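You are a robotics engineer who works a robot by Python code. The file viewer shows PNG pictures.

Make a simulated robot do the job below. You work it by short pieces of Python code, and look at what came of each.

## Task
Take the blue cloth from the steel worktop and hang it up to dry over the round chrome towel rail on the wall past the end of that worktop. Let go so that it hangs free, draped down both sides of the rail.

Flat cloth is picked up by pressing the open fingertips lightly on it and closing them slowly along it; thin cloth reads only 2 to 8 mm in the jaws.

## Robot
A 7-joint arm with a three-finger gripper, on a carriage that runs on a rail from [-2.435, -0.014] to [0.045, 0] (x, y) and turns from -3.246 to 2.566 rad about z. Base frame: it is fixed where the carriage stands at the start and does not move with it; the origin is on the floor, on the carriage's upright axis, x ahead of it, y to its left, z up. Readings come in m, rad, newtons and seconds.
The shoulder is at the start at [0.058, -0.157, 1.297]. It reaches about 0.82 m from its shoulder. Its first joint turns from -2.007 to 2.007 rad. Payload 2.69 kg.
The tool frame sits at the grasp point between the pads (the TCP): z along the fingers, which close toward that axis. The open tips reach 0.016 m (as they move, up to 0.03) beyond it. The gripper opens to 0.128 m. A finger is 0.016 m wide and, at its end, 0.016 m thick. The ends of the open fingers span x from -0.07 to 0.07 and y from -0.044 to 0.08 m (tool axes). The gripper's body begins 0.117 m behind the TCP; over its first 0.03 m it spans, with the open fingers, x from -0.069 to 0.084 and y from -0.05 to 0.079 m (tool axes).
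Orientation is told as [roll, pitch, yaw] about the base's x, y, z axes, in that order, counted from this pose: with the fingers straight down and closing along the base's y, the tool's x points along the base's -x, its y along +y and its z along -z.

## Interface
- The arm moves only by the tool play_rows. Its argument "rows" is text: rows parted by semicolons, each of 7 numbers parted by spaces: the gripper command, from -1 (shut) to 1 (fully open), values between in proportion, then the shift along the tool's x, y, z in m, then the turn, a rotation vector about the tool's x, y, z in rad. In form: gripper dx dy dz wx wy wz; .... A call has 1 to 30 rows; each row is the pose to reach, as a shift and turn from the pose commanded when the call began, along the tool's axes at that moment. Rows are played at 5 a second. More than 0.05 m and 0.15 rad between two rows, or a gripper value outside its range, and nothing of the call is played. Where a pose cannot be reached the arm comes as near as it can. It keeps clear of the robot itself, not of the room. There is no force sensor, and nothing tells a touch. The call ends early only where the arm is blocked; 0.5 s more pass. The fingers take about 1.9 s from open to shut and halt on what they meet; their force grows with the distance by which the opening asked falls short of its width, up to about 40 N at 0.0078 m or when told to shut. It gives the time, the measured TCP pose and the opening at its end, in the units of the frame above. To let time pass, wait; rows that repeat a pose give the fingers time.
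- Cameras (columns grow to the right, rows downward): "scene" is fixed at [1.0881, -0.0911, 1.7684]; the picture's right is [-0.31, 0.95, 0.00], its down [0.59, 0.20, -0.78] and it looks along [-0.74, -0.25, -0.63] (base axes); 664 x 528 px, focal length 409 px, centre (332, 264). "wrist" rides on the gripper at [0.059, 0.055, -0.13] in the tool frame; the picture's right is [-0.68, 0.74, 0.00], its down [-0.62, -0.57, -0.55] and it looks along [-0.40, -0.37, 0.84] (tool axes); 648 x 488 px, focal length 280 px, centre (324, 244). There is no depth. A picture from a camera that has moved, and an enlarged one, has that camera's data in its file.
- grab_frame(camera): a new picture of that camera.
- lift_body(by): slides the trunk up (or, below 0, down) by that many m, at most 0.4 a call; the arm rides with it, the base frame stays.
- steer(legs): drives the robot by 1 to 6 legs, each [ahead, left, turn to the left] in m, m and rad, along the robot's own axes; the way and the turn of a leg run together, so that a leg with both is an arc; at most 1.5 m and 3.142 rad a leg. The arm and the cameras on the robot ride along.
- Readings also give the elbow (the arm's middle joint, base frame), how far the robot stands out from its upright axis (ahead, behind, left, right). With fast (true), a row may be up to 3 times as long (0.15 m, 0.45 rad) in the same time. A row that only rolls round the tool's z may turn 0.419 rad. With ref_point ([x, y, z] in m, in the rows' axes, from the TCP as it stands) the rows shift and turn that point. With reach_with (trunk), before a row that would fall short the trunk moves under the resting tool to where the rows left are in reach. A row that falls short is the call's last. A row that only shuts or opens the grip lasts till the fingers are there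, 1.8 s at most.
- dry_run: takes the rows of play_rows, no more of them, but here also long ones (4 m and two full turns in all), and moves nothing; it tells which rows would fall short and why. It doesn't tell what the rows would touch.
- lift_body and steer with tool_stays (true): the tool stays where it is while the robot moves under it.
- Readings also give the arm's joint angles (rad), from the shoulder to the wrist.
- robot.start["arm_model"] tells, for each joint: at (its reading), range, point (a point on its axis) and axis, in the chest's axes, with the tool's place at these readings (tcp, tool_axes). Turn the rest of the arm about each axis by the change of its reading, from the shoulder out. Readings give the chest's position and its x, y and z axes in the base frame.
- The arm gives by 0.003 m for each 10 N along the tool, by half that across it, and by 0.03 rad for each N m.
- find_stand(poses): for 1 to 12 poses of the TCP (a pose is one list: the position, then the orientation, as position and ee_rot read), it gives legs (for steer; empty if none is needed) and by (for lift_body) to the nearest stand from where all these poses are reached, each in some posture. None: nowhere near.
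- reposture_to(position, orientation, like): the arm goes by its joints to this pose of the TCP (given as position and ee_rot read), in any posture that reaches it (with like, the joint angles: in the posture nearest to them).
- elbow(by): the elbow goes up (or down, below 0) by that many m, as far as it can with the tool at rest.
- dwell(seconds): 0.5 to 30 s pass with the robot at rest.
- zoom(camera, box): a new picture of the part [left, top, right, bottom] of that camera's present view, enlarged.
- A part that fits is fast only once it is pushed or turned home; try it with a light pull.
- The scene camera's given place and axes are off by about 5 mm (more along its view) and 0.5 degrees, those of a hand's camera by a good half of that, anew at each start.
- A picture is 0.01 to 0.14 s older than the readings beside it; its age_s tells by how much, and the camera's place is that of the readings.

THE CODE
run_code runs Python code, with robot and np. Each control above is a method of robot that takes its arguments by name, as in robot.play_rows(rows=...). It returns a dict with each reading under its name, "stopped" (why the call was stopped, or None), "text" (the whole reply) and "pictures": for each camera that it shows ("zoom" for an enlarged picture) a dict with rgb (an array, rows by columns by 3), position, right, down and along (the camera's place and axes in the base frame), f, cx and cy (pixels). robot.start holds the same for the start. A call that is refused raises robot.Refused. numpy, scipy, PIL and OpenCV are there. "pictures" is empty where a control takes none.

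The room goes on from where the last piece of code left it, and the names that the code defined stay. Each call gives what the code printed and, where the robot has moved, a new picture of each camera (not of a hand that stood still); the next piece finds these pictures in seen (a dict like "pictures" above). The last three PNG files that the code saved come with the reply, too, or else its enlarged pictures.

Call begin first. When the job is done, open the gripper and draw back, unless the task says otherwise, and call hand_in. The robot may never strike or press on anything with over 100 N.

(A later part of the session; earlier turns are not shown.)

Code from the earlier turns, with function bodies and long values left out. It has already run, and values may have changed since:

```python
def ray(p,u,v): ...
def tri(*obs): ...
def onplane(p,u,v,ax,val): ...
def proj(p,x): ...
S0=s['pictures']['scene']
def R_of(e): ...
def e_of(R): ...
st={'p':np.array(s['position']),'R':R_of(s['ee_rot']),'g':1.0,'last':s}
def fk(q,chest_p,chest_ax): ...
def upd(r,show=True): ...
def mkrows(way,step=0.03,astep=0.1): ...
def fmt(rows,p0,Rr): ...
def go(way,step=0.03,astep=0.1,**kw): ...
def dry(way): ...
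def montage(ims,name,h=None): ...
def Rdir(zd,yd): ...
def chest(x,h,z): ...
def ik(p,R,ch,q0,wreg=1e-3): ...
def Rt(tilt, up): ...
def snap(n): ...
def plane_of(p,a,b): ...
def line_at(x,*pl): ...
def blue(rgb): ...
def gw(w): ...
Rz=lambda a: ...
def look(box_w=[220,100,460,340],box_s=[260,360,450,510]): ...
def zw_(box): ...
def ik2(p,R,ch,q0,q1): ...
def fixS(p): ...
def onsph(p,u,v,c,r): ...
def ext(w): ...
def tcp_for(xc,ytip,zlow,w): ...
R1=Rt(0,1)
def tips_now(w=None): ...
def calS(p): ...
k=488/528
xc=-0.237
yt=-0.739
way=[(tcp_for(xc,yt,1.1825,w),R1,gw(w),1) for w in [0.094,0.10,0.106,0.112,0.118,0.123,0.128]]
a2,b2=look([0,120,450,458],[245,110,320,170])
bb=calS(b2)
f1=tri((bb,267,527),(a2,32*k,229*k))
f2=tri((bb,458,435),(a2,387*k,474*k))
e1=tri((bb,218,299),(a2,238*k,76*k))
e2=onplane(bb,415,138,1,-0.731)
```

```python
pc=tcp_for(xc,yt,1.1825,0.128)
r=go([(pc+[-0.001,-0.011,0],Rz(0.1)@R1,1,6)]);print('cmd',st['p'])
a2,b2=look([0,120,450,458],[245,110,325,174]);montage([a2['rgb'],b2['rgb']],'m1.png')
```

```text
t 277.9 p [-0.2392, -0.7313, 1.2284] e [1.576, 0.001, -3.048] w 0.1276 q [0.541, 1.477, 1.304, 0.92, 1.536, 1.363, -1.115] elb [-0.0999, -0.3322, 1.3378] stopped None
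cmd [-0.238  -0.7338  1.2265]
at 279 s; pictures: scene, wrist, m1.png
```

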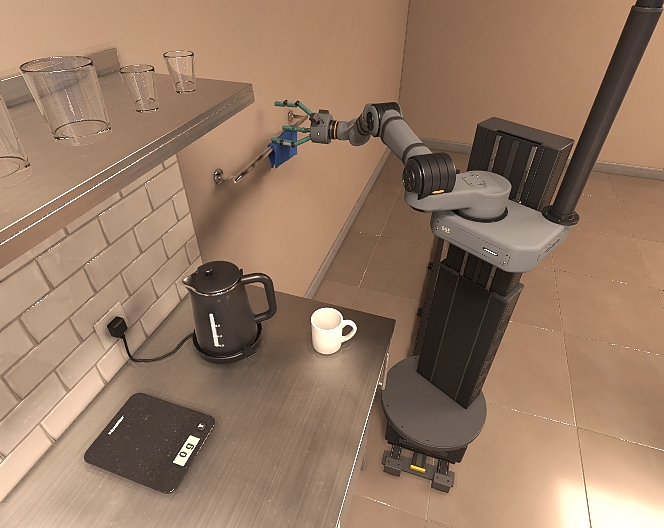

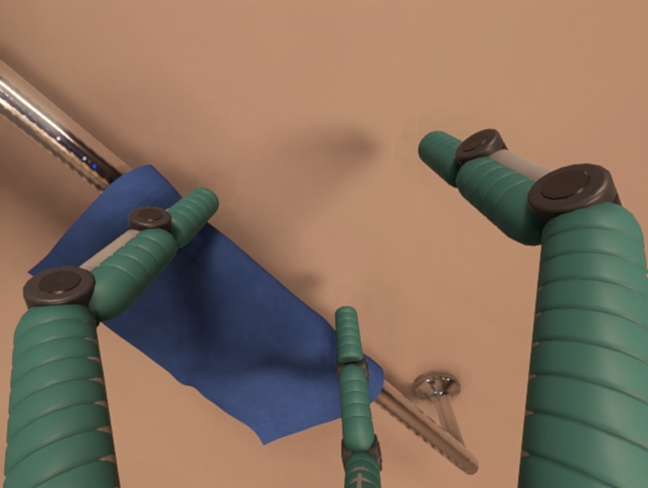

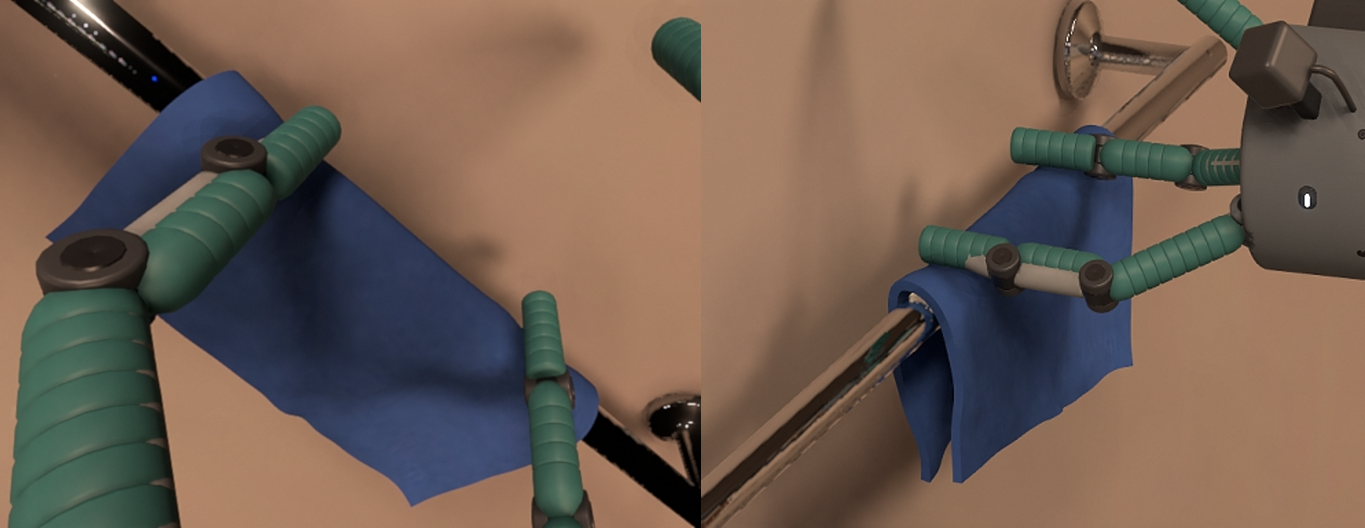

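```python
bb=calS(b2)
print('front +x',tri((bb,257,483),(a2,46*k,237*k)),'\nfront -x',tri((bb,431,366),(a2,412*k,505*k)))
r=go([(st['p']+[0,0,0.025],None,1,4),(tcp_for(xc-0.005,-0.739,1.21,0.128),R1,1,3)])
a2,b2=look([0,120,450,458],[245,110,325,174]);montage([a2['rgb'],b2['rgb']],'m1.png')
```

```text
front +x (array([-0.1421, -0.7151,  1.0993]), [0.0028469539598812966, 0.0028469539598813343]) 
front -x (array([-0.3404, -0.7157,  1.0699]), [0.0026298795736003685, 0.002629879573600365])
t 280.6 p [-0.2431, -0.7221, 1.2549] e [1.571, 0.001, 3.138] w 0.1276 q [0.415, 1.595, 1.203, 1.021, 1.644, 1.269, -1.114] elb [-0.0757, -0.3204, 1.3705] stopped None
at 281 s; pictures: scene, wrist, m1.png
```

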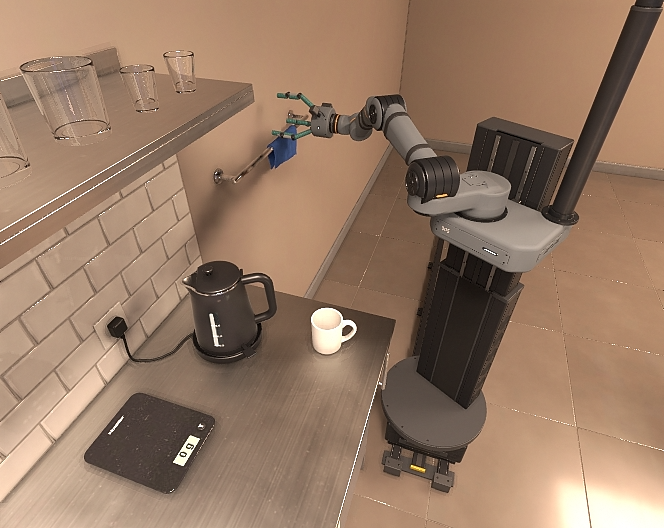

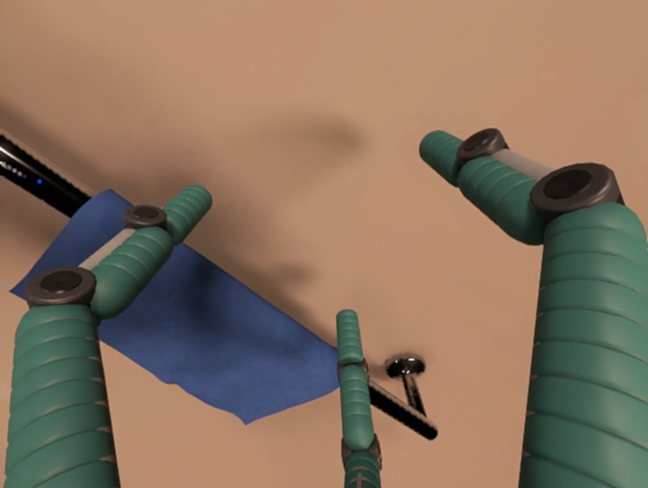

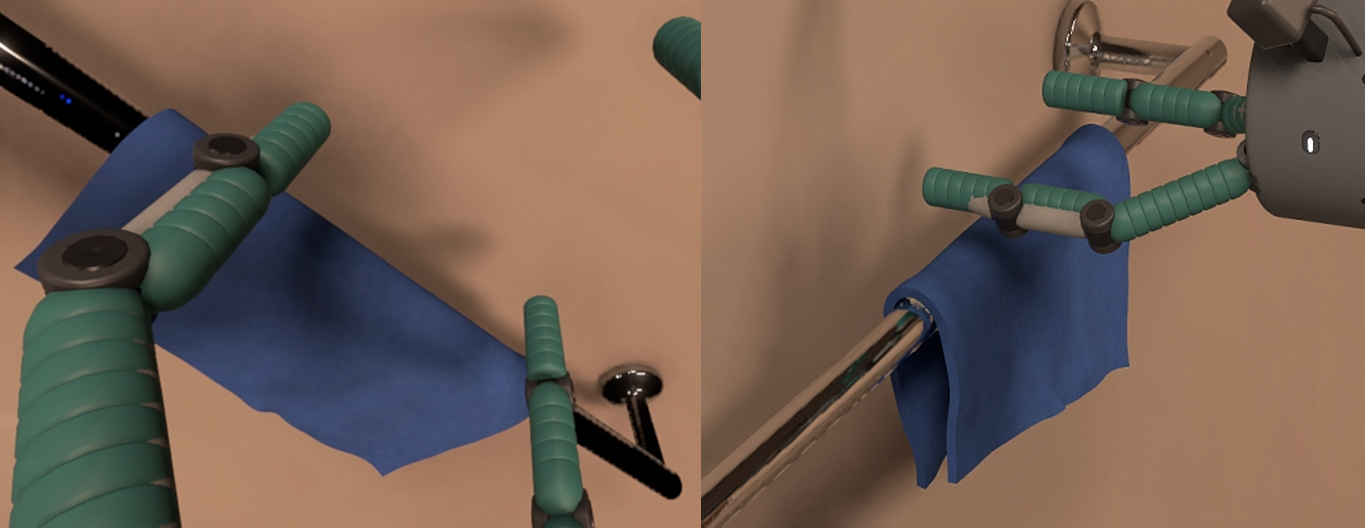

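```python
pc=tcp_for(-0.242,-0.739,1.183,0.128)
r=go([(pc+[0,0,0.01],R1,1,2),(pc,R1,1,3),(pc,R1,1,1),(pc+[-0.001,-0.0095,0],Rz(0.11)@R1,1,6),(None,None,1,1)],step=0.008);print('cmd',st['p'])
r=go([(st['p']+[0,0,0.03],None,1,4),([-0.24,-0.60,1.26],R1,1),([-0.22,-0.56,1.12],Rt(0.1,1),1)],step=0.015)
a2,b2=look([100,0,500,300],[245,110,325,174]);montage([a2['rgb'],b2['rgb']],'m1.png')
```

```text
t 283.6 p [-0.2443, -0.7325, 1.2293] e [1.573, -0.003, -3.034] w 0.1272 q [0.574, 1.45, 1.309, 0.899, 1.506, 1.377, -1.096] elb [-0.1027, -0.332, 1.3386] stopped None
cmd [-0.243  -0.7323  1.227 ]
t 288.7 p [-0.2198, -0.5599, 1.1207] e [1.478, -0.003, -3.14] w 0.1276 q [0.134, 2.131, 1.332, 1.304, 1.408, 1.555, -1.546] elb [-0.0853, -0.229, 1.3314] stopped None
at 289 s; pictures: scene, wrist, m1.png
```

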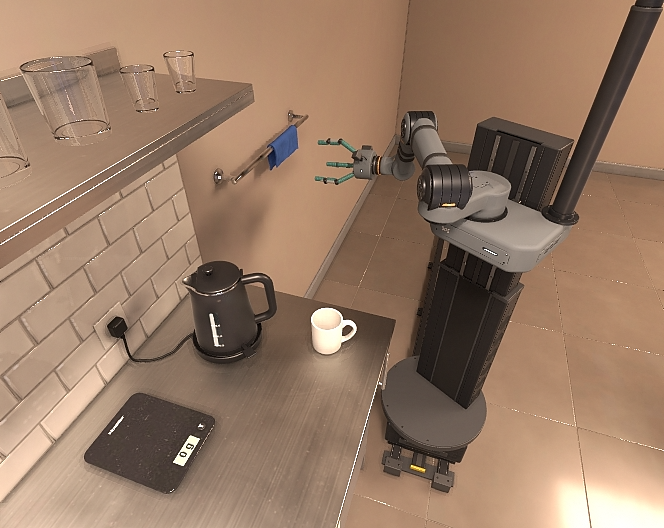

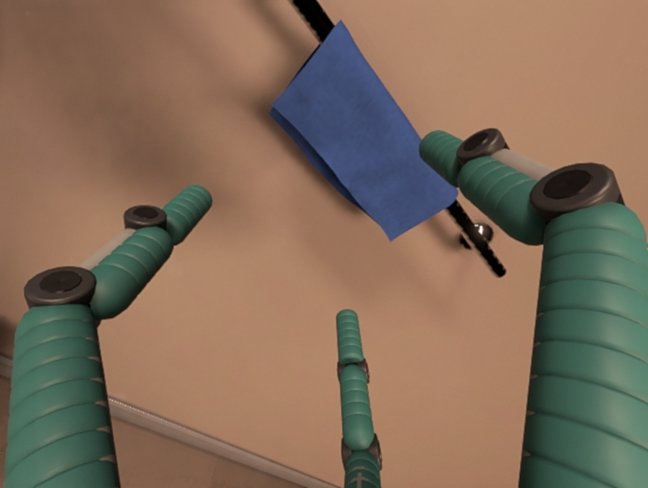

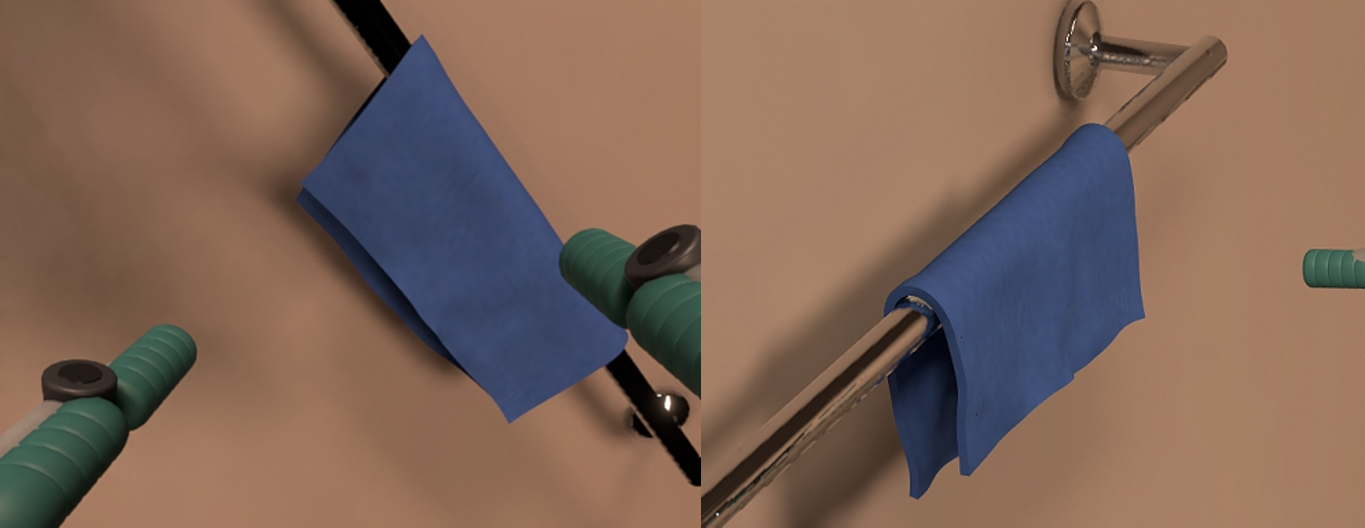

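```python
r=upd(robot.dwell(seconds=12))
a3,b3=look([100,0,500,300],[245,110,325,174])
m2_,m3_=blue(b2['rgb']),blue(b3['rgb']);print('mask change',(m2_^m3_).sum(),'of',m3_.sum())
bb=calS(b3)
print('front +x',tri((bb,266,475),(a3,303*k,186*k)),'\nfront -x',tri((bb,444,317),(a3,511*k,422*k)),'\nback +x',tri((bb,216,498),(a3,297*k,199*k)))
Sn=robot.grab_frame(camera='scene')['pictures']['scene']
montage([S0['rgb'],Sn['rgb']],'m1.png');montage([b2['rgb'],b3['rgb']],'m2.png')
```

```text
t 300.7 p [-0.2195, -0.5602, 1.1208] e [1.476, -0.003, -3.14] w 0.1276 q [0.134, 2.129, 1.33, 1.306, 1.407, 1.553, -1.543] elb [-0.0876, -0.2268, 1.3313] stopped None
mask change 133 of 49761
front +x (array([-0.1543, -0.719 ,  1.0981]), [0.0005619602399644891, 0.0005619602399646257]) 
front -x (array([-0.349 , -0.7135,  1.0938]), [0.0009572621270802888, 0.00095726212708006]) 
back +x (array([-0.156 , -0.7457,  1.0819]), [0.0006577643675030775, 0.0006577643675032757])
at 301 s; pictures: scene, wrist, m1.png, m2.png
```

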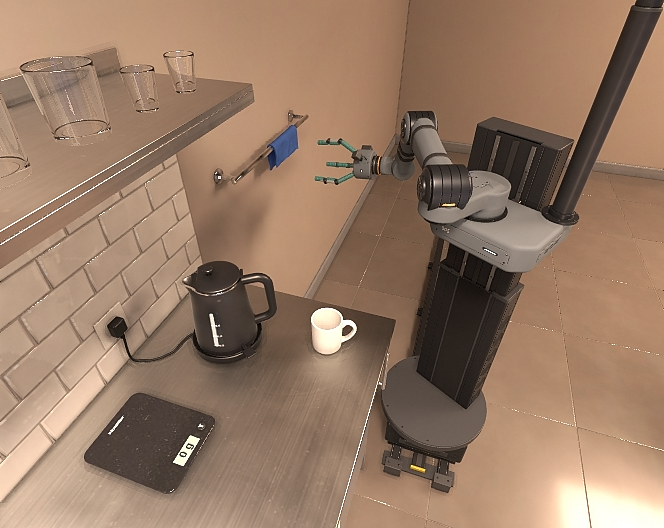

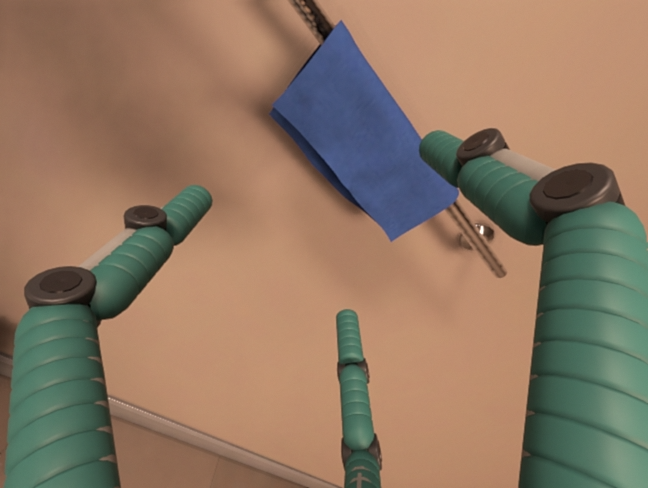

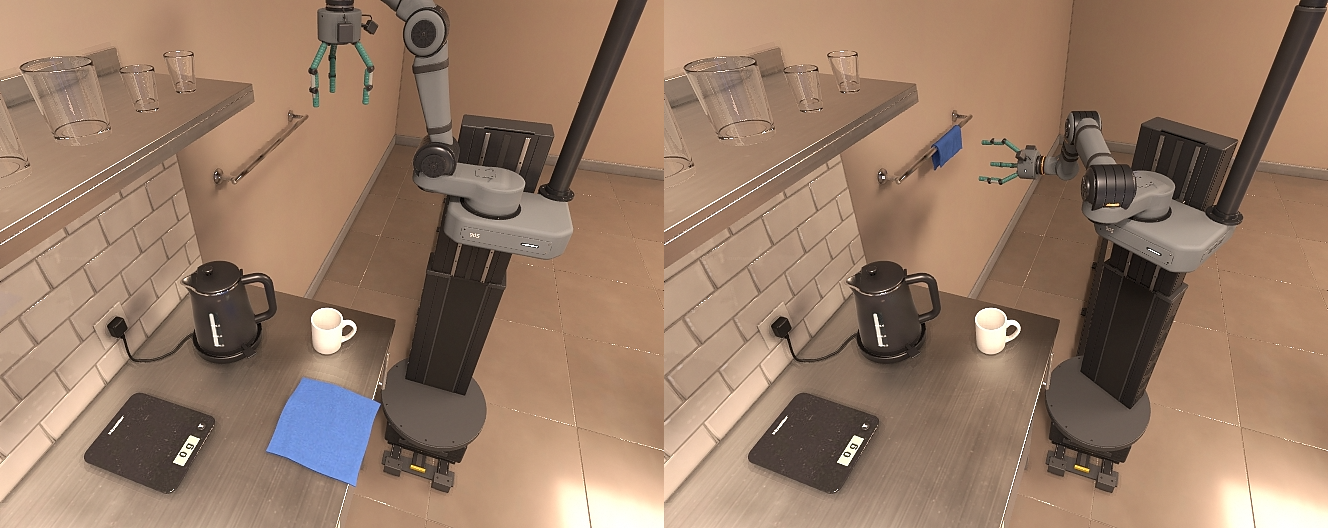

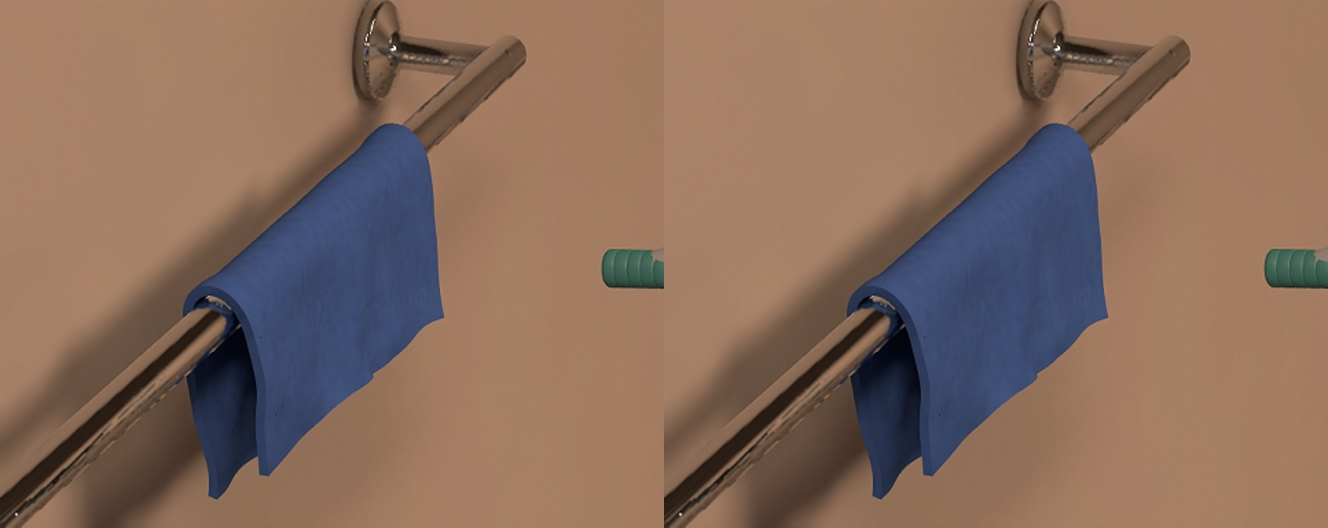

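Request:
hand_in()

```text
Handed in.
```

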